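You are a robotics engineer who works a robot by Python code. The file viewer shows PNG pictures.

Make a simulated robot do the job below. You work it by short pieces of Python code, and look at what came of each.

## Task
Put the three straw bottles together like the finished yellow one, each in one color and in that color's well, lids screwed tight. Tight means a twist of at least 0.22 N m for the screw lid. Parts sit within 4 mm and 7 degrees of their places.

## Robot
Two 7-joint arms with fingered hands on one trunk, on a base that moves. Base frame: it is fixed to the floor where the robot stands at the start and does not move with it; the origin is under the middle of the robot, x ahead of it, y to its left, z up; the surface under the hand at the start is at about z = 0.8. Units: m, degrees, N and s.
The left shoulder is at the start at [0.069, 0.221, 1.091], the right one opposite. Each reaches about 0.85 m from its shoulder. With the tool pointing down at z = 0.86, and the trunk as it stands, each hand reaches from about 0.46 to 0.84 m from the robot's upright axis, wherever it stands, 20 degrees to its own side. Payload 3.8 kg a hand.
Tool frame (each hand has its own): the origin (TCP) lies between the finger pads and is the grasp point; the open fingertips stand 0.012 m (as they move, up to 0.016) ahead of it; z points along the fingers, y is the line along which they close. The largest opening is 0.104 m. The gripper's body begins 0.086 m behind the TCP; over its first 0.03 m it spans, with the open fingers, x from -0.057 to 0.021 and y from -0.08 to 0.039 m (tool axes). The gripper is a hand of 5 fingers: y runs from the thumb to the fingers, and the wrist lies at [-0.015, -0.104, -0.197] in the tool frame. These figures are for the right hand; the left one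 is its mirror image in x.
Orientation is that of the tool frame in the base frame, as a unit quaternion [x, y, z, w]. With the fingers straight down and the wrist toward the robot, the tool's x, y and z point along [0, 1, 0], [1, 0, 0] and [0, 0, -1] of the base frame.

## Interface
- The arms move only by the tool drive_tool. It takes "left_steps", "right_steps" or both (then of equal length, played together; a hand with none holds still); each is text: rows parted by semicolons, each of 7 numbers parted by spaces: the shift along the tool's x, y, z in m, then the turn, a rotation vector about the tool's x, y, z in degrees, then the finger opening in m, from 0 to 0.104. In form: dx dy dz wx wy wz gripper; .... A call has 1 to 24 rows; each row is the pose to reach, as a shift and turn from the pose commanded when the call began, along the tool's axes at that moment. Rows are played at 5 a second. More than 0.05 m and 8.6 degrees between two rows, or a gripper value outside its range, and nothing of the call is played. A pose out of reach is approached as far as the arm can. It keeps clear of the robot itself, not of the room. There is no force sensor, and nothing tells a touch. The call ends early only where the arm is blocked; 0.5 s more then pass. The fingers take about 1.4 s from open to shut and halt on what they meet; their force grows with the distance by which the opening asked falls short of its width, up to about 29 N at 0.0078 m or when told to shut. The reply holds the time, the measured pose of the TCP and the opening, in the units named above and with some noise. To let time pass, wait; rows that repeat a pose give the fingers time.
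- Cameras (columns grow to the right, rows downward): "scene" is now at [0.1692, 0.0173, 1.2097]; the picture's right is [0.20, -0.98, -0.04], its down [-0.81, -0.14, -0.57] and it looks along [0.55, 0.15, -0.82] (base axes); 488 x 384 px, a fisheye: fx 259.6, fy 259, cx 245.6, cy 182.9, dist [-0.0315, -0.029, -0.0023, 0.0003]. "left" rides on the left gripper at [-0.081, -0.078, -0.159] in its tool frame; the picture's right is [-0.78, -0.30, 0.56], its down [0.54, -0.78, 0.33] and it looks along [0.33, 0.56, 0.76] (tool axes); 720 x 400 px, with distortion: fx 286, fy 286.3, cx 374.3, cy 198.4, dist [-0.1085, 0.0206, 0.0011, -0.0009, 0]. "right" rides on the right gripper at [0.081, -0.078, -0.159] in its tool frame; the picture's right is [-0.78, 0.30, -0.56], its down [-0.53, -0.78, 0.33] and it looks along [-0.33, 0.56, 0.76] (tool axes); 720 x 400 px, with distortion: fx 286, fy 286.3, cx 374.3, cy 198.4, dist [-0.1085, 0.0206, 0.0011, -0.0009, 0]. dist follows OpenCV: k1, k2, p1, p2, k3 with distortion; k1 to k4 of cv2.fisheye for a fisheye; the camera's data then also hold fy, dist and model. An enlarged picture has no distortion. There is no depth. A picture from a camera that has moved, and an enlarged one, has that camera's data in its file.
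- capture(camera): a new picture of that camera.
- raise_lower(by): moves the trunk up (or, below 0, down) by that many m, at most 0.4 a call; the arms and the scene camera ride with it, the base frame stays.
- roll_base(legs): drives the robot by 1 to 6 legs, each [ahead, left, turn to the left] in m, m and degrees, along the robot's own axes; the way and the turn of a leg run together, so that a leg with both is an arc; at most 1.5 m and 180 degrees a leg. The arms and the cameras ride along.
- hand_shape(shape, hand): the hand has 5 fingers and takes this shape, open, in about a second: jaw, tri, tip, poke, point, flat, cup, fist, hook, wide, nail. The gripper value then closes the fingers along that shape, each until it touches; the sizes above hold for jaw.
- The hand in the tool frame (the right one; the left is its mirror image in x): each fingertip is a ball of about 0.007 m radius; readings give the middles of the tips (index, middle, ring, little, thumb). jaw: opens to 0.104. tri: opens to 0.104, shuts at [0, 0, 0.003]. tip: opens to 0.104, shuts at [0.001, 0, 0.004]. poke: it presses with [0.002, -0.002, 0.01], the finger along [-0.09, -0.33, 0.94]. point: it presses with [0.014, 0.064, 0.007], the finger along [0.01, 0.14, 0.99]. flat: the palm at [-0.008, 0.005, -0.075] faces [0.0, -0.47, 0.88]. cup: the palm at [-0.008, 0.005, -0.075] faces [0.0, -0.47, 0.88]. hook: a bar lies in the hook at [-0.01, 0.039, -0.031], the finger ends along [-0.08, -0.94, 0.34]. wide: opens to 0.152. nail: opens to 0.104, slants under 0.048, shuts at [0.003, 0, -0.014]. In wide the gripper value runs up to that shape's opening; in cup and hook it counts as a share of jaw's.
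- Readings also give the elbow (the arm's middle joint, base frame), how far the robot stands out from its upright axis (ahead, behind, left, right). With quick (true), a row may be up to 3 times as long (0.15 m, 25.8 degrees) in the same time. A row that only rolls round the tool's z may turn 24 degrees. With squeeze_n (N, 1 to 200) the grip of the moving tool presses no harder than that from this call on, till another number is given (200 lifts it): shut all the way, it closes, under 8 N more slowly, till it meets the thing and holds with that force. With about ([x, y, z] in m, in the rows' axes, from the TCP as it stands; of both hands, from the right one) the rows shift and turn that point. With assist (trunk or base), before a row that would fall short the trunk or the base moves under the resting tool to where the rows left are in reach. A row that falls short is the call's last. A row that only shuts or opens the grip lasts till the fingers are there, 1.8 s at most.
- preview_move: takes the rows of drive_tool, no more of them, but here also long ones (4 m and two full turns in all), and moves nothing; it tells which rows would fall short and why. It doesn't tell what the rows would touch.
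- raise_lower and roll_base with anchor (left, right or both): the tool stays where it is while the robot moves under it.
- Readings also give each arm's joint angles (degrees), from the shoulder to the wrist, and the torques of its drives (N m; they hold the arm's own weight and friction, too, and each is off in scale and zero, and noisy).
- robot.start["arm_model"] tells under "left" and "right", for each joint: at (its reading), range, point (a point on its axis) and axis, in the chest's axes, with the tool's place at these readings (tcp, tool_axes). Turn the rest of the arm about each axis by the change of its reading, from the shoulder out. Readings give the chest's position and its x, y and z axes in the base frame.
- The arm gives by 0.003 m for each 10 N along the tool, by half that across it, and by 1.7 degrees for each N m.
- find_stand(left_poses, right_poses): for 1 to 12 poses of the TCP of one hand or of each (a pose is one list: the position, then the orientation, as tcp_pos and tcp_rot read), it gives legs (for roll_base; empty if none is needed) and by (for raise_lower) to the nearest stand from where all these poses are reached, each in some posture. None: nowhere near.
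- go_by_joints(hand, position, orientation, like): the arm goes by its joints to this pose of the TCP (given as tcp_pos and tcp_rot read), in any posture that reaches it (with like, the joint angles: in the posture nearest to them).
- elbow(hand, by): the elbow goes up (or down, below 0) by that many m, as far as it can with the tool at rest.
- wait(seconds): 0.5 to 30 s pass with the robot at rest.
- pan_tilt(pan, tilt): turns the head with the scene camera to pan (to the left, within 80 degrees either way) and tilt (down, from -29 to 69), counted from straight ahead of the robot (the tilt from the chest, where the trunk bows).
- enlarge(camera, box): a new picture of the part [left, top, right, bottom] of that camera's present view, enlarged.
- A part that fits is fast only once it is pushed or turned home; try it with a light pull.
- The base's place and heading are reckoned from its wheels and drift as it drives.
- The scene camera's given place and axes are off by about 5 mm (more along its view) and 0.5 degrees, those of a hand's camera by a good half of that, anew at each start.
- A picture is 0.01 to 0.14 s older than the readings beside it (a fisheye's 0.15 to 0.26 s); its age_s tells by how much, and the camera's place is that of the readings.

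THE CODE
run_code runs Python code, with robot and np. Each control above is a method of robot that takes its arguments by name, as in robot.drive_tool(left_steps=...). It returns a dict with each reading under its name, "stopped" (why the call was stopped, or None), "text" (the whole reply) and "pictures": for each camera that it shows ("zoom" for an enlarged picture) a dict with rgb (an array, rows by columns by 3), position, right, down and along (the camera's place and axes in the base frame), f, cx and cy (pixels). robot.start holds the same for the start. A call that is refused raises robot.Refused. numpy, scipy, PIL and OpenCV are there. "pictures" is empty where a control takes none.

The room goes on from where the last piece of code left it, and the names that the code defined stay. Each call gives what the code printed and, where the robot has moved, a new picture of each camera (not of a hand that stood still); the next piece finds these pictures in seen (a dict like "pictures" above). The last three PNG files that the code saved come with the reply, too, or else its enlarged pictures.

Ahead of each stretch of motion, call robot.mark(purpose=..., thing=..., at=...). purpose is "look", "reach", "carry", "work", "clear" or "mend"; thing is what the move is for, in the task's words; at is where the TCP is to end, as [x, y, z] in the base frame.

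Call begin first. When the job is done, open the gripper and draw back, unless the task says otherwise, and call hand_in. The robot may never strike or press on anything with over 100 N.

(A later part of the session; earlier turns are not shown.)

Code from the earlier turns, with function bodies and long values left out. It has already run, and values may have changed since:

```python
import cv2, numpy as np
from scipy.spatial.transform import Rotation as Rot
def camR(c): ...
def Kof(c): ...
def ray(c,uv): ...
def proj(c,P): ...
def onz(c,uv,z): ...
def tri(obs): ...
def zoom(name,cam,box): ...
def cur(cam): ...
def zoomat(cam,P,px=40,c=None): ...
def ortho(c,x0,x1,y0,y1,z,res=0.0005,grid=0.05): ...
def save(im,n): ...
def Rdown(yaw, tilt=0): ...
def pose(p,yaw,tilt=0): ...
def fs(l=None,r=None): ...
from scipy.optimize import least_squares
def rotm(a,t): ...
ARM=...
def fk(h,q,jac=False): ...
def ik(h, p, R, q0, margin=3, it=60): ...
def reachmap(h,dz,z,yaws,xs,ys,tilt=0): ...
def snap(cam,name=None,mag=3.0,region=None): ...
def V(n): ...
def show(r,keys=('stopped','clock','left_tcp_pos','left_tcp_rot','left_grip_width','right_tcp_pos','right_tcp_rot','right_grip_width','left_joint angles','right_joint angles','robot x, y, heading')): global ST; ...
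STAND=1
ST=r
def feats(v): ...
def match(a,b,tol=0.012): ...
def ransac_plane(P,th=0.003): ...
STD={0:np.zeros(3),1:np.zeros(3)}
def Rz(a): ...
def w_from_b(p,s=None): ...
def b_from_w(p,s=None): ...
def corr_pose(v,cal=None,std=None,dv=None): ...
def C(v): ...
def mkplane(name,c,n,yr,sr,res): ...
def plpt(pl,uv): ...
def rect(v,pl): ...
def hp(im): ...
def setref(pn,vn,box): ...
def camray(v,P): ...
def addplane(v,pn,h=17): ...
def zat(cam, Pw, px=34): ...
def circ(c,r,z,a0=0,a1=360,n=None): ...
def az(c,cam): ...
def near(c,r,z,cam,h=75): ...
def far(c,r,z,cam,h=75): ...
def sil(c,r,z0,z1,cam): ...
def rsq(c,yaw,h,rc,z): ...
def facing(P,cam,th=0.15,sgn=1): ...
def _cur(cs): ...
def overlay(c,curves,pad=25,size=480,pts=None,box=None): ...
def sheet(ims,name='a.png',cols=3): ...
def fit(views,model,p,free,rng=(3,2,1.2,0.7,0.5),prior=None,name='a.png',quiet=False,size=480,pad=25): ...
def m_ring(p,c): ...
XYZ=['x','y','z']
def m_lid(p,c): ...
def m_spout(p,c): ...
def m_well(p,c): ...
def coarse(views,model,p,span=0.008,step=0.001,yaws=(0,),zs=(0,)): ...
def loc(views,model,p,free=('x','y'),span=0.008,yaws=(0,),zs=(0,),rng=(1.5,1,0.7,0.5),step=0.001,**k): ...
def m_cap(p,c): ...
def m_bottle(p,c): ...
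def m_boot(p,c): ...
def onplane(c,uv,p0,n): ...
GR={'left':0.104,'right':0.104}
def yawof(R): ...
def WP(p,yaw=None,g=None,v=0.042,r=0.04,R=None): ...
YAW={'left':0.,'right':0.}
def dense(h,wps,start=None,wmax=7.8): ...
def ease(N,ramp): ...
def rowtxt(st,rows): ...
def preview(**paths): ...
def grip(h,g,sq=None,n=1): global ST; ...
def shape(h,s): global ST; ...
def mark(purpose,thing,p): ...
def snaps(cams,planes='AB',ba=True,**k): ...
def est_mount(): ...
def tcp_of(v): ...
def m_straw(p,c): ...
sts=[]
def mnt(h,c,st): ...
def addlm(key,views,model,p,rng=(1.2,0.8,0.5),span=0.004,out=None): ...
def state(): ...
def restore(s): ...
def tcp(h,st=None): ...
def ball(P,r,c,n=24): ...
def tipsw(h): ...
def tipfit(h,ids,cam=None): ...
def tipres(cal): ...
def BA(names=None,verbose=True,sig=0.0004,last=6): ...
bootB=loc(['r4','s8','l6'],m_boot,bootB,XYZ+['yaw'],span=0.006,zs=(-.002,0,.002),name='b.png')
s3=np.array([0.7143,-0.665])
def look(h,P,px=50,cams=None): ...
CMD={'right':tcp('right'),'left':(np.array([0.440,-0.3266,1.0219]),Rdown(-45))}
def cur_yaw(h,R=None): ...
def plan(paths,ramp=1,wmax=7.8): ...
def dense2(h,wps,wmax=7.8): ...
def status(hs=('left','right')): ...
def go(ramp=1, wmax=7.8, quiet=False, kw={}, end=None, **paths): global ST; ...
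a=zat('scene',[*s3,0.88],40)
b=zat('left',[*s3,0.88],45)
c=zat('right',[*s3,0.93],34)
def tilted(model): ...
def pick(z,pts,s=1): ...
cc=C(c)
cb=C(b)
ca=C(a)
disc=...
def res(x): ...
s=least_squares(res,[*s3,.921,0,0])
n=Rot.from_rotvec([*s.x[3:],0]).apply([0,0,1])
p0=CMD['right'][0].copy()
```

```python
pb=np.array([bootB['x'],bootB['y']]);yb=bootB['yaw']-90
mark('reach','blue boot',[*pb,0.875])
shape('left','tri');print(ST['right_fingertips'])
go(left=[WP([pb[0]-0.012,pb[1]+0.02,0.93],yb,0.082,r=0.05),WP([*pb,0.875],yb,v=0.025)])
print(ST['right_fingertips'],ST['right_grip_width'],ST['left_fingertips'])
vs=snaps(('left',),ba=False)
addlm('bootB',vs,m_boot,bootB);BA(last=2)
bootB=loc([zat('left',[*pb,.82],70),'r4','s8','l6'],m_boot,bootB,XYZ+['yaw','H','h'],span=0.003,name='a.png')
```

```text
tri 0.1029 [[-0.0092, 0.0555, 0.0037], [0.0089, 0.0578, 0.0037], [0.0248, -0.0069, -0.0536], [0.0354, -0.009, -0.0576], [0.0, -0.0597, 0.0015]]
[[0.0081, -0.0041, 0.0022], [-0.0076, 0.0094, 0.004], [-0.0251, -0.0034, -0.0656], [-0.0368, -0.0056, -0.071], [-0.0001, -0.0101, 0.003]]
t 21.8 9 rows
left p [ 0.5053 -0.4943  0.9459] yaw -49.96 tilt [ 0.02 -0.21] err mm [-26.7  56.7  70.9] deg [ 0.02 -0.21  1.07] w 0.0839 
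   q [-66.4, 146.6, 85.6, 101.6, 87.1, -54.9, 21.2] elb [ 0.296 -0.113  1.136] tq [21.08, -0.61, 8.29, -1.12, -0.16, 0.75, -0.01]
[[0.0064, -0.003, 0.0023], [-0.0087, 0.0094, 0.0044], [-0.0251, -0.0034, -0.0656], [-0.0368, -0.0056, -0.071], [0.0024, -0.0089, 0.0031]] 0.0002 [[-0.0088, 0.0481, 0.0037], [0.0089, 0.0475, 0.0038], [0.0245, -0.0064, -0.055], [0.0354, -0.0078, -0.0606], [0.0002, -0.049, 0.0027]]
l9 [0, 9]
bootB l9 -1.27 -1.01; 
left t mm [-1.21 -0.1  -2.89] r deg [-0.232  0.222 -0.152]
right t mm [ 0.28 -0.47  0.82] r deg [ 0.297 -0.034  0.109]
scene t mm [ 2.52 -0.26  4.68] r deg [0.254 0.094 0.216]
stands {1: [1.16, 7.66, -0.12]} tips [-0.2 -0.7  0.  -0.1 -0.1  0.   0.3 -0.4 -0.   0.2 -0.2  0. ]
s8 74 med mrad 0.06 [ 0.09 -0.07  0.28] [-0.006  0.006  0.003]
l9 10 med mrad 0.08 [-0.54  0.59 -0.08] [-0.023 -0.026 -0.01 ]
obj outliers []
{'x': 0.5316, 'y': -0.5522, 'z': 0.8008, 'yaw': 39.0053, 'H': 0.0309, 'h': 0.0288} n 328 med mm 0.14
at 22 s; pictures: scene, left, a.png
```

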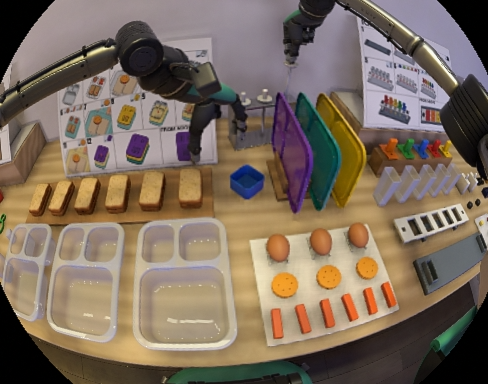

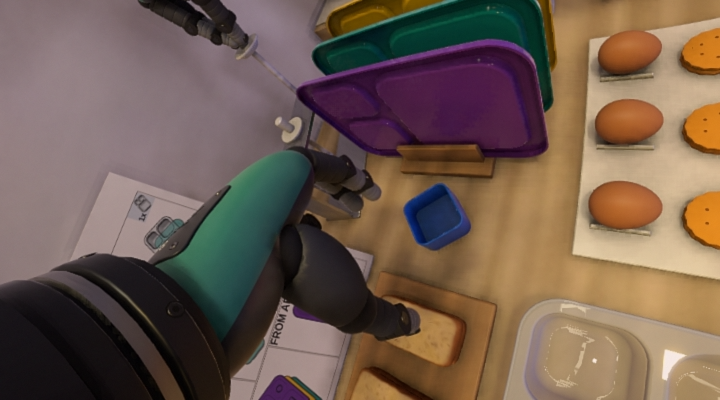

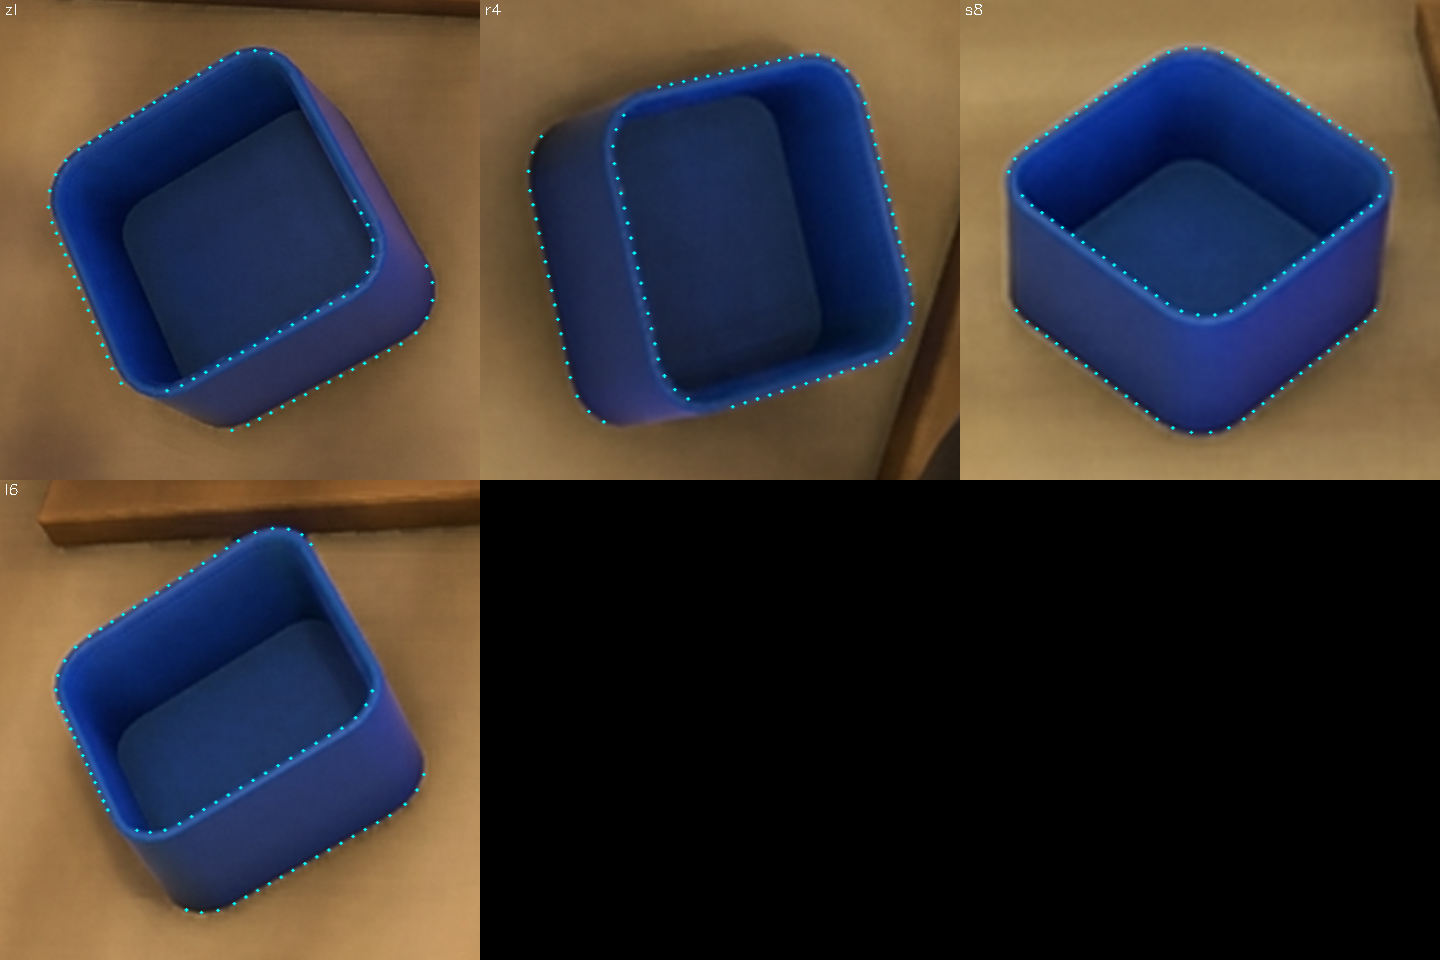

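```python
print([l for l in ST['text'].split('\n') if not l.startswith(('left_','right_'))]);print(ST.keys())
CMD['left']=tcp('left')
p1=CMD['right'][0].copy()
preview(right=[WP(p1+n*0.05,0,v=0.02,r=0.01),WP([0.70,-0.69,1.14],0,r=0.04),WP([0.50,-0.76,1.14],0)])
def chest(st=None):
    st=st or ST;return w_from_b(st['chest position']),Rz(STD[STAND][2])@np.array(st['chest axes']).T
def ikw(h,p,R,q0,ch=None,**k):
    cp,cR=ch or chest();return ik(h,cR.T@(np.array(p)-cp),cR.T@R,q0,**k)
def fkw(h,q,ch=None):
    cp,cR=ch or chest();p,R,J,pts=fk(h,q,True);return cp+cR@p,cR@R,cp+pts@cR.T
ch=chest();ch2=(ch[0]+[0,0,0.2],ch[1])
for q0 in ([80,40,60,80,100,-60,90],[80,40,-60,80,-100,-60,0],[60,30,70,80,100,-60,0]):
    for z in(1.0,0.83):
        q,ok=ikw('left',[*pb,z],Rdown(yb),q0,ch2);print(ok,np.round(q),fkw('left',q,ch2)[2][3])
```

```text
['clock: 21.8', 'left hand out of reach, approached as far as the arm can: row 6 (row 6: joint 1, 2 at its end (1 is at the shoulder); short by 0.032 m and 1.0 degrees)', "left joints allow a turn about the tool's z of: [0.0, 0.0]", 'trunk travel left (down, up): [-0.175, 0.281]', 'robot x, y, heading: [-0.0292, -0.4858, 0.7]', 'stands out: [0.785, 0.33, 0.421, 0.405]', 'chest position: [0.0049, -0.483, 1.0965]', 'chest axes: [[0.9776, 0.013, -0.2099], [-0.0133, 0.9999, 0.0], [0.2098, 0.0028, 0.9777]]', 'head pan, tilt: [-8.0, 34.9]']
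dict_keys(['stopped', 'text', 'clock', 'left_tcp_pos', 'left_tcp_rot', 'left_grip_width', 'left_shape', 'left_fingertips', 'left_joint angles', 'left_joint torques', 'left_elbow', 'left hand out of reach, approached as far as the arm can', 'right_tcp_pos', 'right_tcp_rot', 'right_grip_width', 'right_shape', 'right_fingertips', 'right_joint angles', 'right_joint torques', 'right_elbow', "left joints allow a turn about the tool's z of", 'trunk travel left (down, up)', 'robot x, y, heading', 'stands out', 'chest position', 'chest axes', 'head pan, tilt', 'pictures'])
right 10 rows
every row is in reach
right fingertips at the last pose, as now bent (base frame): [[0.497, -0.761, 1.139], [0.509, -0.777, 1.137], [0.496, -0.793, 1.207], [0.494, -0.805, 1.211], [0.491, -0.766, 1.138]]
True [ 48.  -3. -33.  87.  27. -82. -12.] [ 0.2332 -0.2817  1.0681]
True [ 36.  -9. -26.  67.  19. -60. -28.] [ 0.1844 -0.3117  1.0387]
True [ 40. -19. -17.  87.   9. -87. -27.] [ 0.1961 -0.3574  1.0615]
True [ 35. -13. -21.  67.  16. -61. -32.] [ 0.1771 -0.327   1.0387]
True [ 40. -20. -17.  87.   9. -87. -28.] [ 0.195 -0.36   1.062]
True [ 33. -20. -11.  67.   8. -62. -39.] [ 0.1655 -0.3578  1.0436]
at 22 s; pictures: scene
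```

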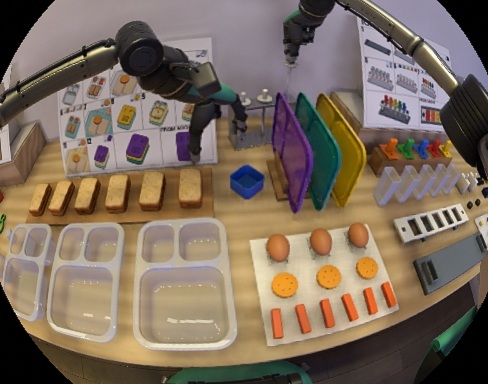

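```python
def go(ramp=1,wmax=7.8,quiet=False,kw={},end=None,check=True,**paths):
    global ST
    o=plan(paths,ramp,wmax)
    if check:
        k={}
        for h,(st,rows) in o.items():
            idx=np.unique(np.linspace(0,len(rows)-1,min(24,len(rows))).round().astype(int));k[h+'_steps']=rowtxt(st,[rows[i] for i in idx])
        t=robot.preview_move(**k)['text']
        if 'fall short' in t: raise RuntimeError('not moved: '+t)
    if end is not None:
        for h in o:
            l=o[h][1][-1];e=end[h] if isinstance(end,dict) else end
            o[h][1].append((l[0],l[1],l[2] if e is None else e,l[3]))
    N=len(next(iter(o.values()))[1]);nc=int(np.ceil(N/24));cuts=np.linspace(0,N,nc+1).round().astype(int);bad=False
    for a,b in zip(cuts[:-1],cuts[1:]):
        ST=robot.drive_tool(**{h+'_steps':rowtxt(CMD[h],o[h][1][a:b]) for h in o},**kw)
        for h in o: CMD[h]=o[h][1][b-1][:2];GR[h]=o[h][1][b-1][2];YAW[h]=o[h][1][b-1][3]
        ex=extra()
        if ST['stopped'] or 'out of reach' in ST['text']:
            bad=True
            for h in o:CMD[h]=tcp(h)
            break
    if not quiet or bad:
        print('t',ST['clock'],N,'rows');status(list(o))
    if bad: raise RuntimeError('move ended early: %s %s'%(ST['stopped'],ex))
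KN=('clock','left_','right_','trunk travel','robot x','stands out','chest ','head pan')
def extra():
    ex=[l for l in ST['text'].split('\n') if not l.startswith(KN)]
    if ex:print('  NOTE',ex)
    return ex
def sync():
    for h in('left','right'):CMD[h]=tcp(h)
mark('carry','straw',[0.50,-0.76,1.14])
go(right=[WP(p1+n*0.05,0,v=0.02,r=0.01),WP([0.70,-0.69,1.14],0,r=0.04),WP([0.50,-0.76,1.14],0)])
print(ST['right_fingertips'])
mark('reach','blue boot',[0.505,-0.494,1.146])
ST=robot.raise_lower(by=0.2);extra();sync();status();print(ST['chest position'],ST['chest axes'],ST['trunk travel left (down, up)'],ST['right_fingertips'],ST['stands out'])
```

```text
NOTE ["right joints allow a turn about the tool's z of: [110.0, -20.0]"]
t 24.3 10 rows
right p [ 0.5003 -0.7611  1.1443] yaw 0.18 tilt [-0.13 -0.11] err mm [ 0.3 -1.1  4.3] deg [-0.13 -0.11  0.18] w 0.0002 
   q [118.8, 64.0, -66.4, 101.7, -97.9, 96.8, -144.2] elb [ 0.192 -0.944  1.145] tq [13.3, -2.25, 5.01, -2.94, -0.26, -0.59, 0.13]
[[0.0069, -0.0037, 0.0029], [-0.0078, 0.01, 0.0038], [-0.0251, -0.0034, -0.0656], [-0.0368, -0.0056, -0.071], [0.0012, -0.0091, 0.0032]]
  NOTE ['the left hand was carried 0.03 m aside']
left p [ 0.475  -0.4915  1.2365] yaw -49.91 tilt [  0.2  -10.02] err mm [0. 0. 0.] deg [0. 0. 0.] w 0.0839 
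   q [-66.0, 146.7, 83.0, 100.7, 88.5, -52.9, 20.3] elb [ 0.229 -0.117  1.402] tq [21.22, -0.72, 8.31, -3.02, -0.18, 0.7, -0.13]
right p [ 0.4988 -0.7614  1.3397] yaw 0.14 tilt [-0.14  0.2 ] err mm [0. 0. 0.] deg [0. 0. 0.] w 0.0002 
   q [97.7, 55.9, -58.3, 92.1, -106.6, 96.4, -149.0] elb [ 0.176 -0.921  1.341] tq [16.16, -0.6, 5.32, -1.37, -0.31, -0.61, 0.12]
[-0.0501, -0.484, 1.3032] [[0.9997, 0.0133, -0.0205], [-0.0133, 0.9999, 0.0001], [0.0205, 0.0002, 0.9998]] [-0.375, 0.081] [[0.0069, -0.0037, 0.0029], [-0.0078, 0.01, 0.0038], [-0.0251, -0.0034, -0.0656], [-0.0368, -0.0056, -0.071], [0.0, -0.0088, 0.0031]] [0.572, 0.33, 0.423, 0.524]
at 27 s; pictures: scene, right, left
```

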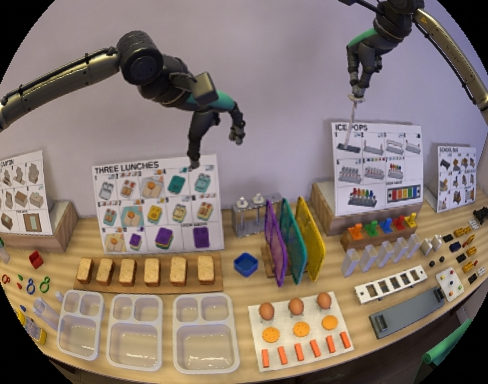

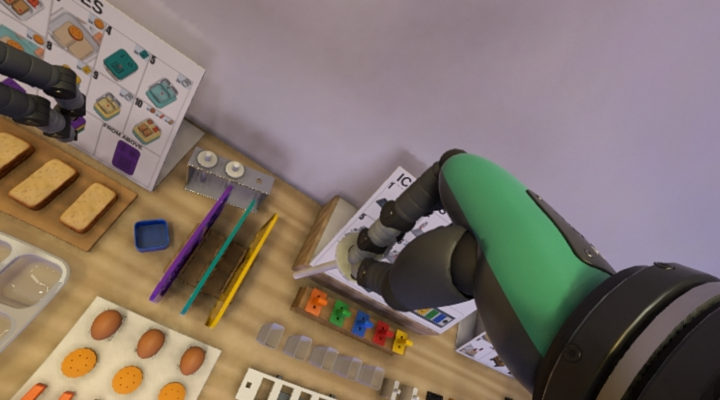

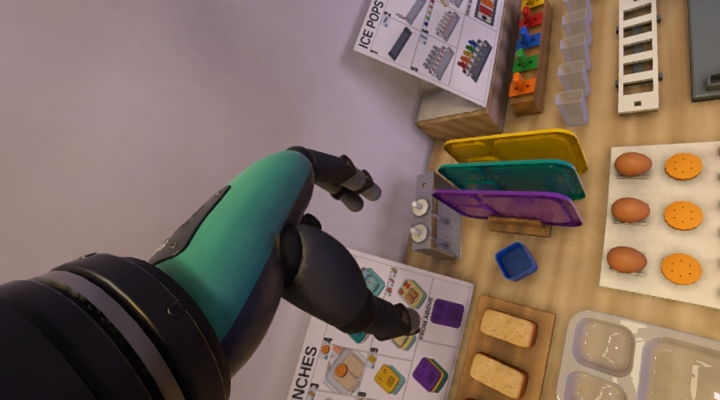

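```python
vs=snaps(('left','right','scene'),ba=False)
o=[]
addlm('bootB',vs,m_boot,bootB,out=o)
for i in(0,1):addlm('straw%d'%i,vs,m_straw,sts[i],out=o)
sheet(o,cols=3);BA(last=3)
def family(h,p,R,ch=None,n=60,seed=0):
    rng=np.random.default_rng(seed);L=ARM[h]['lim'];out=[]
    for _ in range(n):
        q,ok=ikw(h,p,R,rng.uniform(L[:,0],L[:,1]),ch,it=40)
        if ok and all(np.abs(q-o).max()>12 for o in out):out.append(q)
    return sorted(out,key=lambda q:q[1])
for z in(0.83,1.05):
    print(z)
    for q in family('left',[*pb,z],Rdown(yb),n=80):print(np.round(q),fkw('left',q)[2][3])
```

```text
l10 [0, 38]
r11 [0, 56]
s12 [45, 87]
bootB l10 1.12 0.39; bootB r11 -0.39 0.46; bootB s12 0.17 0.12; 
straw0 l10 0.12 -1.21; straw0 r11 -0.86 -2.07; straw0 s12 -2.63 -1.74; 
straw1 l10 0.37 -1.13; straw1 r11 -0.82 -1.60; straw1 s12 -2.71 -1.37; 
left t mm [-1.42 -0.37 -3.48] r deg [-0.272  0.264 -0.158]
right t mm [ 0.26 -0.42  0.36] r deg [ 0.313 -0.047  0.098]
scene t mm [ 2.61 -1.44  4.  ] r deg [0.189 0.047 0.203]
stands {1: [1.34, 8.59, -0.11]} tips [-0.1 -0.7  0.  -0.1 -0.2  0.   0.3 -0.2  0.   0.3 -0.1  0. ]
l10 41 med mrad 0.08 [ 0.18 -0.13 -0.18] [0.007 0.022 0.012]
r11 59 med mrad 0.12 [-0.06 -0.14  0.24] [0.009 0.012 0.002]
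s12 135 med mrad 0.10 [ 0.06 -0.29 -0.74] [ 0.027 -0.025 -0.016]
obj outliers [('bootB', 's12', np.float64(0.6))]
0.83
[ 38. -20.  -7.  43.  13. -52. -42.] [ 0.1754 -0.3528  1.1001]
[  38.  -16.  -15.   42. -161.   51.  141.] [ 0.1799 -0.3405  1.0987]
[ 40. -12. -25.  43.  26. -50. -34.] [ 0.1858 -0.3264  1.0989]
[  81.   -8. -144.   43.  -26.   14.  146.] [ 0.266  -0.3092  1.2287]
[ 45.  -5. -47.  43.  43. -45. -25.] [ 0.2041 -0.297   1.1095]
[  46.   -5.  -47.   43. -136.   45.  155.] [ 0.2048 -0.2963  1.1101]
[  50.   -1.  -60.   42. -126.   41.  160.] [ 0.217  -0.2837  1.1222]
[  73.   -1. -119.   43.  108.  -21.  -14.] [ 0.2604 -0.2822  1.1987]
[ 52.  -0. -65.  43.  57. -40. -18.] [ 0.2207 -0.2803  1.1266]
[  55.    1.  -74.   42. -115.   37.  164.] [ 0.2296 -0.275   1.1382]
1.05
[ 43. -20. -13.  73.  12. -86. -28.] [ 0.1923 -0.3575  1.1198]
[ 47.  -9. -27.  73.  27. -82. -18.] [ 0.2131 -0.3089  1.1233]
[  47.   -9.  -27.   73. -153.   82.  162.] [ 0.2134 -0.3086  1.1235]
[ 118.   -2. -144.   73.  156.  -20.  -20.] [ 0.2583 -0.2794  1.4127]
[ 117.   -1. -142.   73.  -28.   20.  163.] [ 0.2599 -0.2749  1.4097]
[ 53.  -0. -39.  73.  39. -77. -10.] [ 0.2306 -0.2716  1.1393]
[ 101.   12. -115.   73.  103.  -35.    7.] [ 0.2761 -0.218   1.3418]
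[ 78.  15. -80.  73.  73. -55.   6.] [ 0.2704 -0.2048  1.2424]
[ 89.  15. -96.  73.  85. -46.   8.] [ 0.2761 -0.2033  1.2875]
at 27 s; pictures: a.png
```

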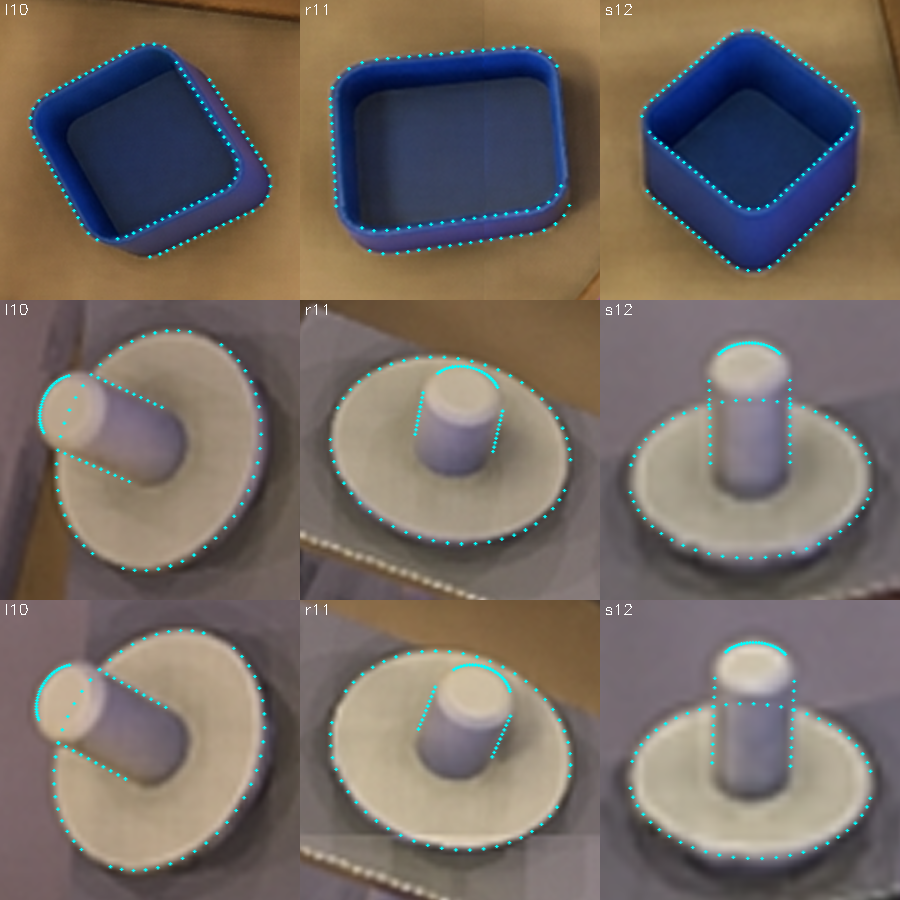

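```python
q0=np.array(ST['left_joint angles'])
tgt=np.array([0.49,-0.47,1.13])
for seed in ([60,8,-55,76,52,-72,0],[90,20,-90,80,85,-50,10],[110,20,-110,80,95,-45,15]):
    q1,ok=ikw('left',tgt,Rdown(yb),seed);print(ok,np.round(q1))
    for t in np.linspace(0,1,9):
        p,R,pts=fkw('left',q0+(q1-q0)*t);print('  ',np.round(p,3),np.round(R[:,2],2),np.round(pts[3],2))
```

```text
True [ 61.  22. -47.  94.  59. -82.   1.]
   [ 0.475 -0.492  1.238] [ 0.17  0.   -0.98] [ 0.23 -0.12  1.4 ]
   [ 0.537 -0.287  1.277] [ 0.25  0.23 -0.94] [ 0.16 -0.05  1.43]
   [ 0.52  -0.1    1.294] [ 0.2   0.32 -0.93] [0.08 0.   1.41]
   [0.471 0.023 1.254] [ 0.1   0.25 -0.96] [0.03 0.03 1.36]
   [0.44  0.053 1.171] [ 0.03  0.09 -1.  ] [0.01 0.04 1.28]
   [ 0.452 -0.01   1.09 ] [-0.04 -0.09 -1.  ] [0.04 0.02 1.21]
   [ 0.489 -0.143  1.056] [-0.09 -0.19 -0.98] [ 0.1  -0.02  1.16]
   [ 0.51  -0.31   1.078] [-0.1  -0.15 -0.98] [ 0.17 -0.09  1.15]
   [ 0.49 -0.47  1.13] [ 0. -0. -1.] [ 0.24 -0.16  1.18]
True [ 94.  34. -90.  94.  86. -55.  10.]
   [ 0.475 -0.492  1.238] [ 0.17  0.   -0.98] [ 0.23 -0.12  1.4 ]
   [ 0.535 -0.293  1.276] [ 0.24  0.2  -0.95] [ 0.15 -0.05  1.44]
   [ 0.522 -0.111  1.298] [ 0.22  0.24 -0.95] [ 0.08 -0.01  1.43]
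   [ 0.483 -0.003  1.261] [ 0.18  0.11 -0.98] [0.02 0.03 1.38]
   [0.471 0.004 1.186] [ 0.15 -0.1  -0.98] [0.01 0.04 1.31]
   [ 0.496 -0.085  1.128] [ 0.1  -0.3  -0.95] [0.05 0.03 1.25]
   [ 0.522 -0.231  1.114] [ 0.   -0.38 -0.93] [ 0.12 -0.    1.23]
   [ 0.516 -0.377  1.126] [-0.06 -0.28 -0.96] [ 0.19 -0.05  1.25]
   [ 0.49 -0.47  1.13] [ 0. -0. -1.] [ 0.24 -0.11  1.32]
True [ 109.   32. -109.   94.   99.  -44.   10.]
   [ 0.475 -0.492  1.238] [ 0.17  0.   -0.98] [ 0.23 -0.12  1.4 ]
   [ 0.535 -0.288  1.278] [ 0.24  0.19 -0.95] [ 0.15 -0.05  1.44]
   [ 0.52  -0.106  1.297] [ 0.22  0.19 -0.96] [ 0.07 -0.    1.43]
   [ 0.484 -0.008  1.255] [ 0.21  0.01 -0.98] [0.02 0.03 1.38]
   [ 0.483 -0.024  1.182] [ 0.2  -0.24 -0.95] [0.01 0.04 1.3 ]
   [ 0.512 -0.137  1.137] [ 0.13 -0.44 -0.89] [0.06 0.02 1.25]
   [ 0.527 -0.294  1.134] [-0.   -0.49 -0.87] [ 0.14 -0.01  1.24]
   [ 0.506 -0.424  1.14 ] [-0.08 -0.33 -0.94] [ 0.21 -0.06  1.29]
   [ 0.49 -0.47  1.13] [ 0. -0. -1.] [ 0.24 -0.12  1.38]
at 27 s; pictures: none, as the robot has not moved
```

```python
def byj(h,p,yaw,like):
    global ST
    R=Rz(STD[STAND][2]).T@Rdown(yaw)
    ST=robot.go_by_joints(hand=h,position=[float(x) for x in b_from_w(p)],orientation=[float(x) for x in Rot.from_matrix(R).as_quat()],like=[float(x) for x in like])
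    extra();YAW[h]=yaw;CMD[h]=(np.array(p,float),Rdown(yaw));print(ST['clock'],ST['stopped']);status([h])
mark('mend','left arm posture for the blue boot',tgt)
try: byj('left',tgt,yb,[61,22,-47,94,59,-82,1])
except robot.Refused as e: print(e)
print(ST['right_fingertips'])
```

```text
31.9 None
left p [ 0.4889 -0.4687  1.1309] yaw -50.90 tilt [-0.05 -0.06] err mm [-1.1  1.3  0.9] deg [-0.05 -0.06  0.13] w 0.0839 
   q [60.5, 21.9, -46.6, 94.3, 58.9, -82.2, 1.5] elb [ 0.237 -0.159  1.182] tq [20.78, 0.15, 6.45, 4.16, 0.02, 0.87, -0.04]
[[0.007, -0.0029, 0.0022], [-0.0078, 0.01, 0.0038], [-0.0251, -0.0034, -0.0656], [-0.0368, -0.0056, -0.071], [0.0017, -0.0097, 0.0031]]
at 32 s; pictures: scene, left
```

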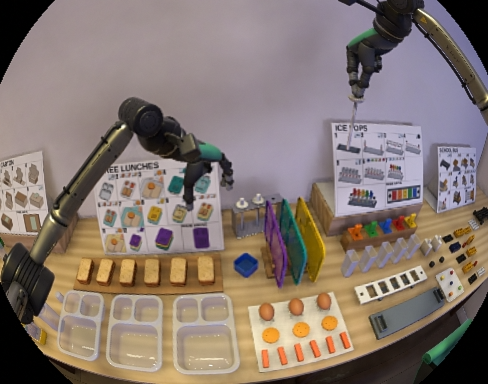

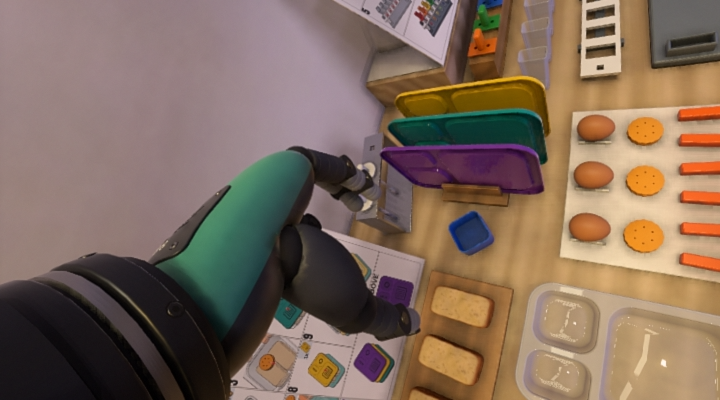

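```python
bootB=loc([zat('left',[*pb,.82],40),zat('scene',[*pb,.82]),'l9','l6','r4'],m_boot,bootB,XYZ+['yaw'],span=0.003,name=None)
pb=np.array([bootB['x'],bootB['y']]);yb=bootB['yaw']-90;zg=bootB['z']+bootB['H']-0.003
mark('reach','blue boot',[*pb,zg])
go(left=[WP([pb[0]-0.008,pb[1]+0.018,0.95],yb,0.078,r=0.05),WP([*pb,0.87],yb,v=0.03,r=0.015),WP([*pb,zg],yb,v=0.015)])
def intool(h,P):
    p,R=tcp(h);return (np.array(P)-p)@R
def tipsheet(h,zs,curves=None,name='a.png',size=560):
    T=tipsw(h)[[0,1,4]];sheet([overlay(C(z),[ball(P,0.007,C(z)) for P in T]+(curves(C(z)) if curves else []),size=size) for z in zs],name)
zs=[zat('left',[*pb,.82],80),zat('scene',[*pb,.82])]
q=loc(zs,m_boot,bootB,['x','y','yaw'],span=0.003,name=None);print(intool('left',[q['x'],q['y'],q['z']+q['H']]))
tipsheet('left',zs,lambda c:m_boot(q,c))
```

```text
{'x': 0.5314, 'y': -0.5509, 'z': 0.8017, 'yaw': 39.015} n 420 med mm 0.13
  NOTE ["left joints allow a turn about the tool's z of: [10.0, -70.0]"]
t 35.2 11 rows
left p [ 0.5297 -0.5505  0.829 ] yaw -50.92 tilt [-0.06 -0.1 ] err mm [-1.7  0.4 -0.5] deg [-0.06 -0.1   0.06] w 0.076 
   q [48.3, -2.2, -56.5, 42.4, 50.7, -42.1, -21.2] elb [ 0.211 -0.283  1.121] tq [21.74, -4.49, 3.06, 5.46, 0.07, 0.79, -0.02]
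{'x': 0.5314, 'y': -0.5508, 'yaw': 39.2428} n 153 med mm 0.19
[ 0.0011  0.0013 -0.0035]
at 35 s; pictures: scene, left, a.png
```

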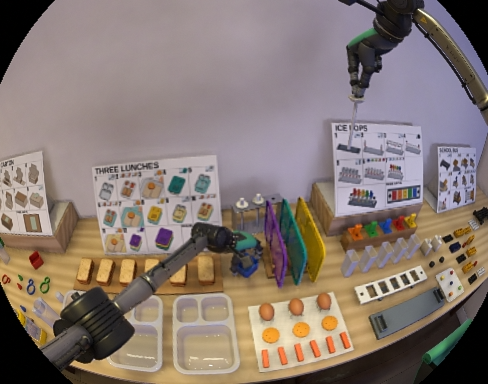

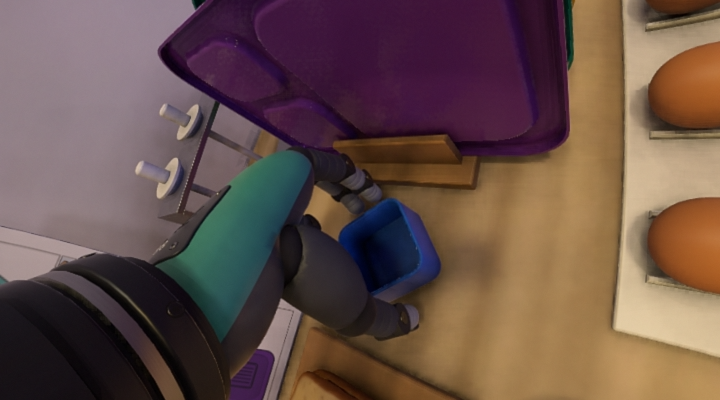

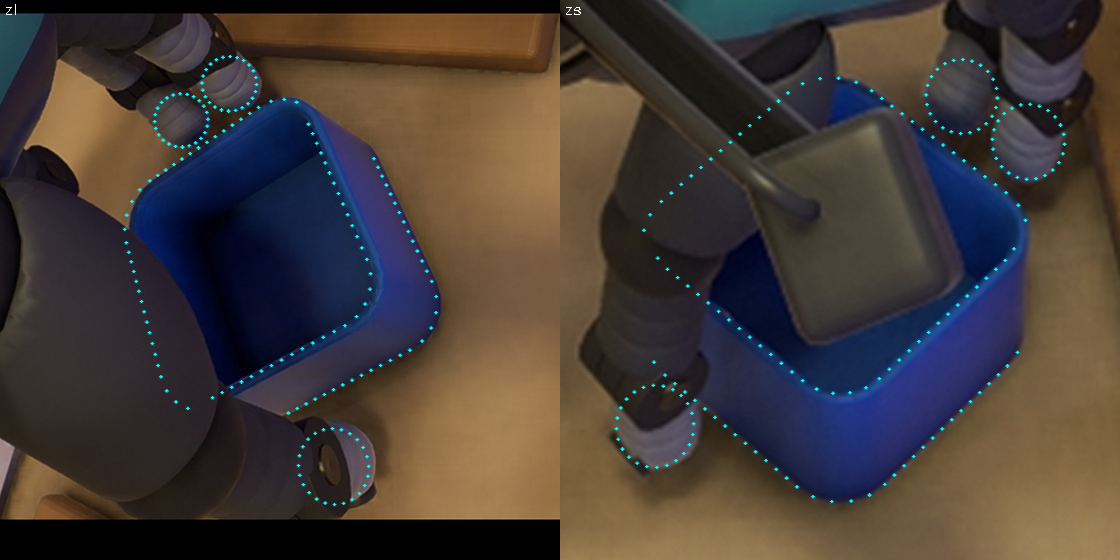

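```python
grip('left',0.052)
mark('carry','blue boot',[0.47,-0.42,1.02])
go(left=[WP([*pb,0.87],yb,v=0.02,r=0.02),WP([pb[0]-0.02,pb[1]+0.04,0.96],yb+8,r=0.05),WP([0.44,-0.36,1.03],-20)])
print(ST['left_fingertips'])
def held(h,model,p,rel,free=('x','y','z','yaw','tx','ty'),cams=None,px=80,span=0.003,**k):
    # rel: expected place of the model origin in the tool frame
    P,R=tcp(h);o=P+R@np.array(rel);q=dict(p,x=o[0],y=o[1],z=o[2],tx=p.get('tx',0),ty=p.get('ty',0))
    zs=[zat(c,o+[0,0,p.get('H',0)/2],px if c==h else 34) for c in (cams or (h,'scene'))]
    q=loc(zs,tilted(model),q,free,span=span,zs=(-.002,0,.002),size=560,**k)
    q['rel']=R.T@(np.array([q['x'],q['y'],q['z']])-P);q['Rrel']=R.T@Rot.from_rotvec(np.radians([q['tx'],q['ty'],0])).as_matrix()@Rz(np.radians(q.get('yaw',0)))
    print('rel',q['rel'],'axis in tool',q['Rrel'][:,2],'dyaw',q.get('yaw',0)-yawof(R));return q
hb=held('left',m_boot,dict(bootB,yaw=-20),[0.001,0,0.0275])
```

```text
grip left 0.0514 None [[-0.0083, 0.0339, 0.0044], [0.0093, 0.0343, 0.0039], [0.0248, -0.0075, -0.0601], [0.0352, -0.0079, -0.066], [-0.0001, -0.0344, 0.0033]]
  NOTE ["left joints allow a turn about the tool's z of: [200.0, -60.0]"]
t 39.0 10 rows
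left p [ 0.4376 -0.3619  1.0323] yaw -19.90 tilt [-0.26 -0.2 ] err mm [-2.4 -1.9  2.3] deg [-0.26 -0.2   0.1 ] w 0.0534 
   q [37.2, 41.1, -42.6, 118.1, 37.7, -78.9, 31.9] elb [ 0.14  -0.073  1.129] tq [16.28, 3.1, 6.2, 4.26, -0.26, 0.62, -0.16]
[[-0.0079, 0.0336, 0.0039], [0.0093, 0.0343, 0.0039], [0.0252, -0.0048, -0.0645], [0.0376, -0.0059, -0.0695], [-0.0011, -0.0354, 0.0037]]
{'x': 0.4349, 'y': -0.3624, 'z': 1.0098, 'yaw': -19.566, 'tx': -0.0981, 'ty': 0.3576} n 142 med mm 0.11
rel [-0.0014 -0.0025  0.0225] axis in tool [ 0.0007  0.0101 -0.9999] dyaw 0.3326726504565549
at 39 s; pictures: scene, left, a.png
```

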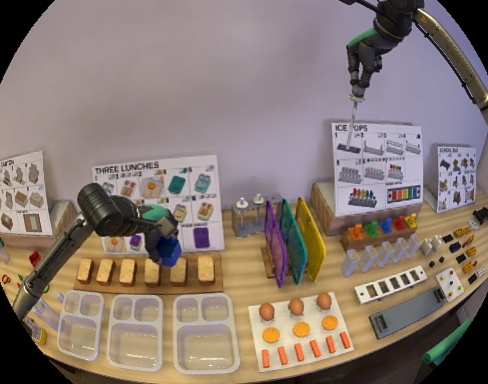

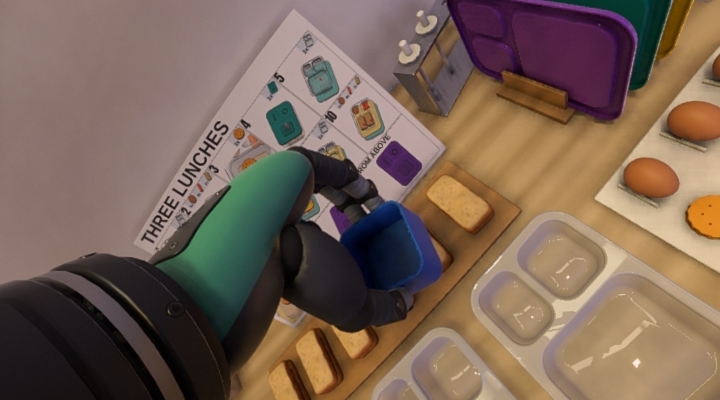

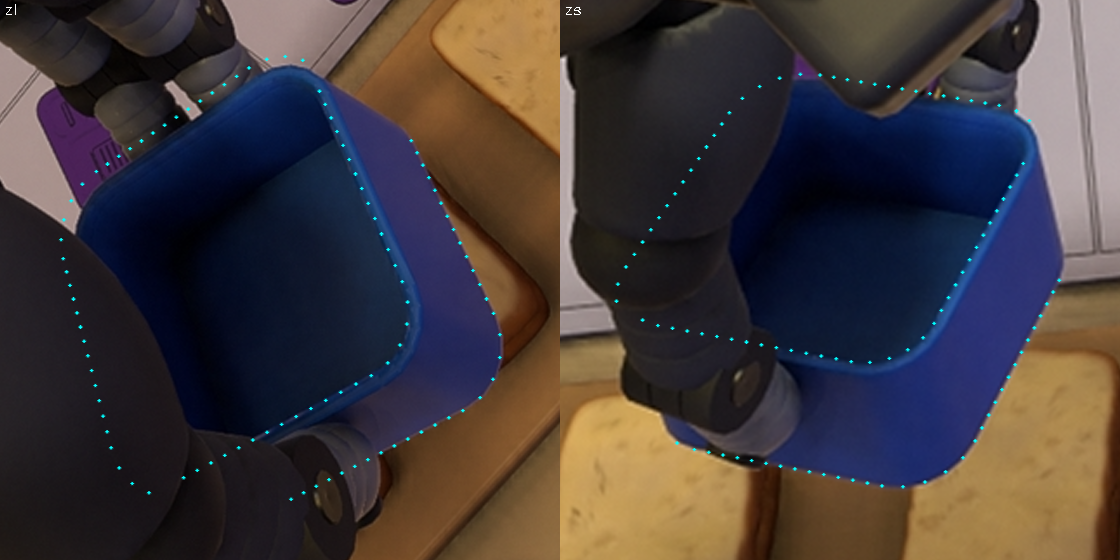

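```python
LUT=np.clip(85*(np.log(np.arange(256)+14.)-np.log(14.)),0,255).astype(np.uint8)
_C=C
def C(v):
    if isinstance(v,str):v=V(v)
    p,R=corr_pose(v);c={k:v[k] for k in v if k in('rgb','f','cx','cy','fy','dist','model','mask','name')}
    c.update(position=p,right=R[:,0],down=R[:,1],along=R[:,2]);return c
from scipy.ndimage import gaussian_filter1d as gf
def logim(v):
    if isinstance(v,str):v=V(v)
    if 'log' not in v: v['log']=LUT[v['rgb']]
    return v['log']
def fit(views,model,p,free,rng=(3,2,1.2,0.7,0.5),prior=None,name='a.png',quiet=False,size=480,pad=25,p0=None):
    p=dict(p);cams=[C(v) for v in views];p0=dict(p0 or p)
    for R_ in rng:
        obs=[]
        for c,v in zip(cams,views):
            im=logim(v);o=[]
            for P,m in _cur(model(p,c)):
                uv=proj(c,P);t=np.gradient(uv,axis=0);t/=np.linalg.norm(t,axis=1)[:,None]+1e-9;n=np.c_[-t[:,1],t[:,0]]
                sc=c['f']/((P.mean(0)-c['position'])@c['along'])*1e-3
                k=max(R_*sc,1.5);s=np.arange(-k-3,k+3.01,0.25)
                prof=0
                for dt in(-2,0,2):
                    g=uv[:,None,:]+s[None,:,None]*n[:,None,:]+dt*t[:,None,:]
                    prof=prof+cv2.remap(im,g[...,0].astype(np.float32),g[...,1].astype(np.float32),cv2.INTER_CUBIC,borderMode=cv2.BORDER_REPLICATE).astype(np.float32)/3
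                G=np.linalg.norm(gf(prof,4,axis=1,order=1),axis=2)*4
                lm=(G>=np.roll(G,1,1))&(G>=np.roll(G,-1,1))&(np.abs(s)<=k)
                Sg=np.sqrt(G)*lm*np.exp(-0.5*(s/k)**2*1.5);j=Sg.argmax(1);gm=G[np.arange(len(j)),j]
                ok=m&(Sg.max(1)>0)&(gm>1.3)&(uv[:,0]>3)&(uv[:,1]>3)&(uv[:,0]<im.shape[1]-3)&(uv[:,1]<im.shape[0]-3)
                o.append((uv+s[j][:,None]*n,n,ok*np.minimum(1,gm/5)/sc))
            obs.append(o)
        fs_=max(0.15,R_/4)
        def res(x):
            q=dict(p);q.update(zip(free,x));r=[]
            for c,o in zip(cams,obs):
                for (P,m),(e,n,w) in zip(_cur(model(q,c)),o): r.append(((proj(c,P)-e)*n).sum(1)*w)
            r=np.concatenate(r);r=np.sign(r)*fs_*np.sqrt(np.log1p((r/fs_)**2))
            return np.r_[r,[(q[k]-p0[k])/s for k,s in (prior or {}).items()]]
        x0=np.array([p[k] for k in free]);xs=np.array([1. if 'yaw' in k or k.startswith('t') else 1e-3 for k in free])
        sol=least_squares(lambda y:res(x0+y*xs),np.zeros(len(free)),max_nfev=25,diff_step=None)
        p.update(zip(free,map(float,x0+sol.x*xs)))
    r=sol.fun[sol.fun!=0]
    if not quiet:print({k:round(p[k],4) for k in free},'n',len(r),'med mm %.2f'%np.median(np.abs(r)))
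    p['_ims']=[overlay(c,model(p,c),size=size,pad=pad) for c in cams]
    if name:sheet(list(p['_ims']),name)
    return p
def coarse(views,model,p,span=0.008,step=0.001,yaws=(0,),zs=(0,)):
    cams=[C(v) for v in views];pre=[]
    for c,v in zip(cams,views):
        uv=np.vstack([proj(c,P) for P,m in _cur(model(p,c))]);sc=c['f']/((np.array([p['x'],p['y'],p['z']])-c['position'])@c['along'])*1e-3
        mg=(span*1e3*1.6+12)*sc;H,W=c['rgb'].shape[:2]
        lo=np.clip(uv.min(0)-mg,0,[W-8,H-8]).astype(int);hi=np.maximum(np.clip(uv.max(0)+mg,0,[W,H]).astype(int),lo+8)
        im=cv2.GaussianBlur(logim(v)[lo[1]:hi[1],lo[0]:hi[0]].astype(np.float32),(0,0),max(0.8,0.4*step*1e3*sc))
        pre.append((lo,cv2.Sobel(im,-1,1,0)*sc/8,cv2.Sobel(im,-1,0,1)*sc/8))
    g=np.arange(-span,span+1e-9,step);DX,DY=[a.ravel() for a in np.meshgrid(g,g)];best=(-1e9,)
    for dyaw in yaws:
      for dz in zs:
        q=dict(p);q['z']+=dz
        if 'yaw' in q:q['yaw']+=dyaw
        S=np.zeros(len(DX))
        for c,(lo,gx,gy) in zip(cams,pre):
            for P,m in _cur(model(q,c)):
                if not m.any():continue
                uv=proj(c,P);t=np.gradient(uv,axis=0);t/=np.linalg.norm(t,axis=1)[:,None]+1e-9;n=np.c_[-t[:,1],t[:,0]][m]
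                Q=P[m][None]+np.c_[DX,DY,0*DX][:,None,:];u=(proj(c,Q.reshape(-1,3)).reshape(len(DX),-1,2)-lo).astype(np.float32)
                ax=cv2.remap(gx,u[...,0],u[...,1],cv2.INTER_LINEAR);ay=cv2.remap(gy,u[...,0],u[...,1],cv2.INTER_LINEAR)
                a=np.linalg.norm(ax*n[None,:,:1]+ay*n[None,:,1:],axis=2);b=np.linalg.norm(ay*n[None,:,:1]-ax*n[None,:,1:],axis=2)
                S+=np.sqrt(np.maximum(0,a-1.5*b)).sum(1)
        j=S.argmax()
        if S[j]>best[0]:best=(S[j],dict(q,x=q['x']+DX[j],y=q['y']+DY[j]))
    return best[1]
def loc(views,model,p,free=('x','y'),span=0.008,yaws=(0,),zs=(0,),rng=(1.5,1,0.7,0.5),step=0.001,**k):
    return fit(views,model,coarse(views,model,p,span,step,yaws,zs),list(free),rng=rng,p0=p,**k)
def held(h,model,p,rel,free=('x','y','z','yaw','tx','ty'),cams=None,px=80,span=0.003,zs=(0,),prior=None,**k):
    P,R=tcp(h);o=P+R@np.array(rel);q=dict(p,x=o[0],y=o[1],z=o[2],tx=p.get('tx',0),ty=p.get('ty',0))
    vs=[zat(c,o+[0,0,p.get('H',0)/2],px if c==h else 34) for c in (cams or (h,'scene'))]
    q=loc(vs,tilted(model),q,free,span=span,zs=zs,size=560,prior=prior or dict(z=0.001,tx=2,ty=2),step=0.0005,**k)
    q['rel']=R.T@(np.array([q['x'],q['y'],q['z']])-P);q['Rrel']=R.T@Rot.from_rotvec(np.radians([q['tx'],q['ty'],0])).as_matrix()@Rz(np.radians(q.get('yaw',0)))
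    print('rel',q['rel'],'axis in tool',q['Rrel'][:,2],'dyaw %.2f'%(q.get('yaw',0)-yawof(R)));return q
hb=held('left',m_boot,dict(bootB,yaw=-20),[0.001,0,0.0275])
```

```text
{'x': 0.4378, 'y': -0.3608, 'z': 1.005, 'yaw': -19.8012, 'tx': -0.2174, 'ty': -0.1116} n 122 med mm 0.10
rel [ 0.0011 -0.0003  0.0273] axis in tool [-0.0001  0.0017 -1.    ] dyaw 0.10
at 39 s; pictures: a.png
```

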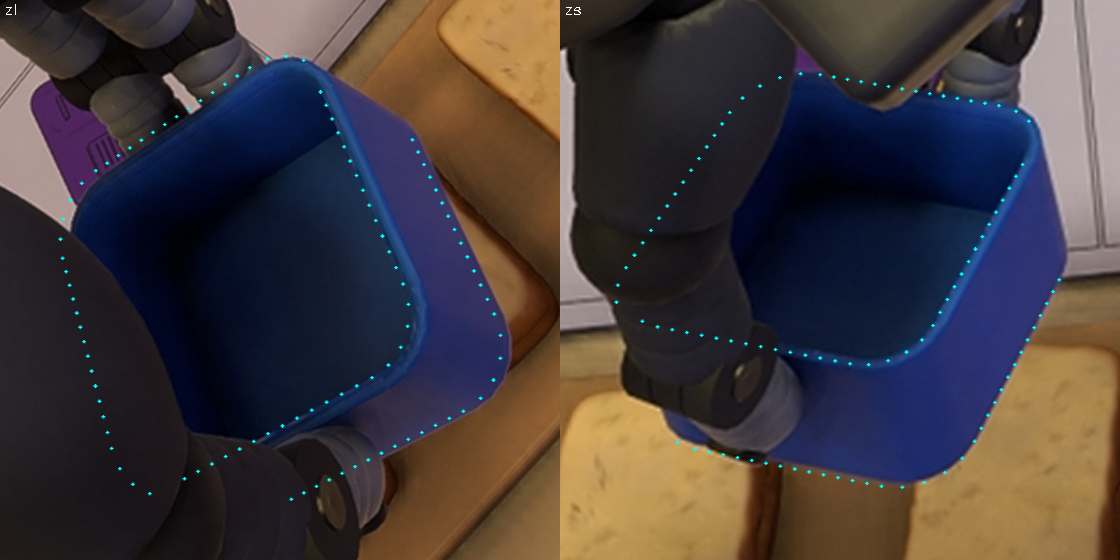

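```python
CH_REL=(np.array([-0.021,0,1.303]),Rot.from_euler('y',1.17,degrees=True).as_matrix())
def reach(h,p,yaw,ch=CH_REL):
    sg=np.array([1,1,1,1,1,1,1]) if h=='left' else np.array([1,1,-1,1,-1,-1,-1])
    for s in ([40,20,-40,90,40,-70,0],[60,40,-60,100,70,-60,40],[20,20,0,90,0,-80,-30]):
        q,ok=ikw(h,p,Rdown(yaw),np.array(s)*sg,ch,it=30)
        if ok and q[1]<85:return q
ys=np.round(np.arange(0.6,-0.25,-0.1),2)
print(ys)
for yaw in(45,0,-45):
    print('yaw',yaw,' z=.81 | .93 | 1.08')
    for x in np.arange(0.75,0.2,-0.05):
        print('%.2f'%x,' | '.join(' '.join('#' if reach('left',[x,y,z],yaw) is not None else '.' for y in ys) for z in(.81,.93,1.08)))
```

```text
[ 0.6  0.5  0.4  0.3  0.2  0.1  0.  -0.1 -0.2]
yaw 45  z=.81 | .93 | 1.08
0.75 . . . . . . . . . | . . . . . . . . . | . . . . . . . . .
0.70 . . . . . . . . . | . . . # . . . . . | . . # # # . . . .
0.65 . . . # . . . . . | . # # # # # . . . | . # # # # # # . .
0.60 . # # # # # . . . | # # # # # # # . . | # # # # # # # . .
0.55 # # # # # # # . . | # # # # # # # . . | # # # # # # # # .
0.50 # # # # # # # . . | # # # # # # # # . | # # # # # # # # .
0.45 # # # # # # # # . | # # # # # # # # . | # # # # # # # # .
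0.40 # # # # # # # # . | # # # # # # # # . | # # # # # # # # .
0.35 # # # # # # # # . | # # # # # # # # . | # # # . . # # # .
0.30 # # # # # # # # . | # # # . # # # # . | # # . . . # # # .
0.25 # # # # # # # # . | # # . . . # # # . | # . . . . . # # .
yaw 0  z=.81 | .93 | 1.08
0.75 . . . . . . . . . | . . . . . . . . . | . . . . . . . . .
0.70 . . . . . . . . . | . . . # # # . . . | . . # # # # # . .
0.65 . . . # # # . . . | . . # # # # # . . | . # # # # # # # .
0.60 . . # # # # # . . | . # # # # # # # . | # # # # # # # # .
0.55 . # # # # # # # . | # # # # # # # # . | # # # # # # # # #
0.50 # # # # # # # # . | # # # # # # # # # | # # # # # # # # #
0.45 # # # # # # # # # | # # # # # # # # # | # # # # # # # # #
0.40 # # # # # # # # # | # # # # # # # # # | # # # # # # # # #
0.35 # # # # # # # # # | # # # # # # # # # | # # # . . . # # #
0.30 # # # # # # # # # | # # # # . # # # # | # # . . . . # # #
0.25 # # # # # # # # # | # # # . . . # # # | # # . . . . . # #
yaw -45  z=.81 | .93 | 1.08
0.75 . . . . . . . . . | . . . . . . . . . | . . . . . . . . .
0.70 . . . . . . . . . | . . . . . . . . . | . . . . # # . . .
0.65 . . . . . . . . . | . . . # # # # . . | . . . # # # # # .
0.60 . . . # # # # . . | . . # # # # # # . | . . # # # # # # .
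0.55 . . # # # # # # . | . # # # # # # # # | . # # # # # # # #
0.50 . . # # # # # # # | . # # # # # # # # | . # # # # # # # #
0.45 . # # # # # # # # | # # # # # # # # # | # # # # # # # # #
0.40 . # # # # # # # # | # # # # # # # # # | # # # # # # # # #
0.35 # # # # # # # # # | # # # # # # # # # | # # # # # # # # #
0.30 # # # # # # # # # | # # # # # # # # # | # # # # . . . # #
0.25 # # # # # # # # # | # # # # . . # # # | # # # . . . . # #
at 39 s; pictures: none, as the robot has not moved
```

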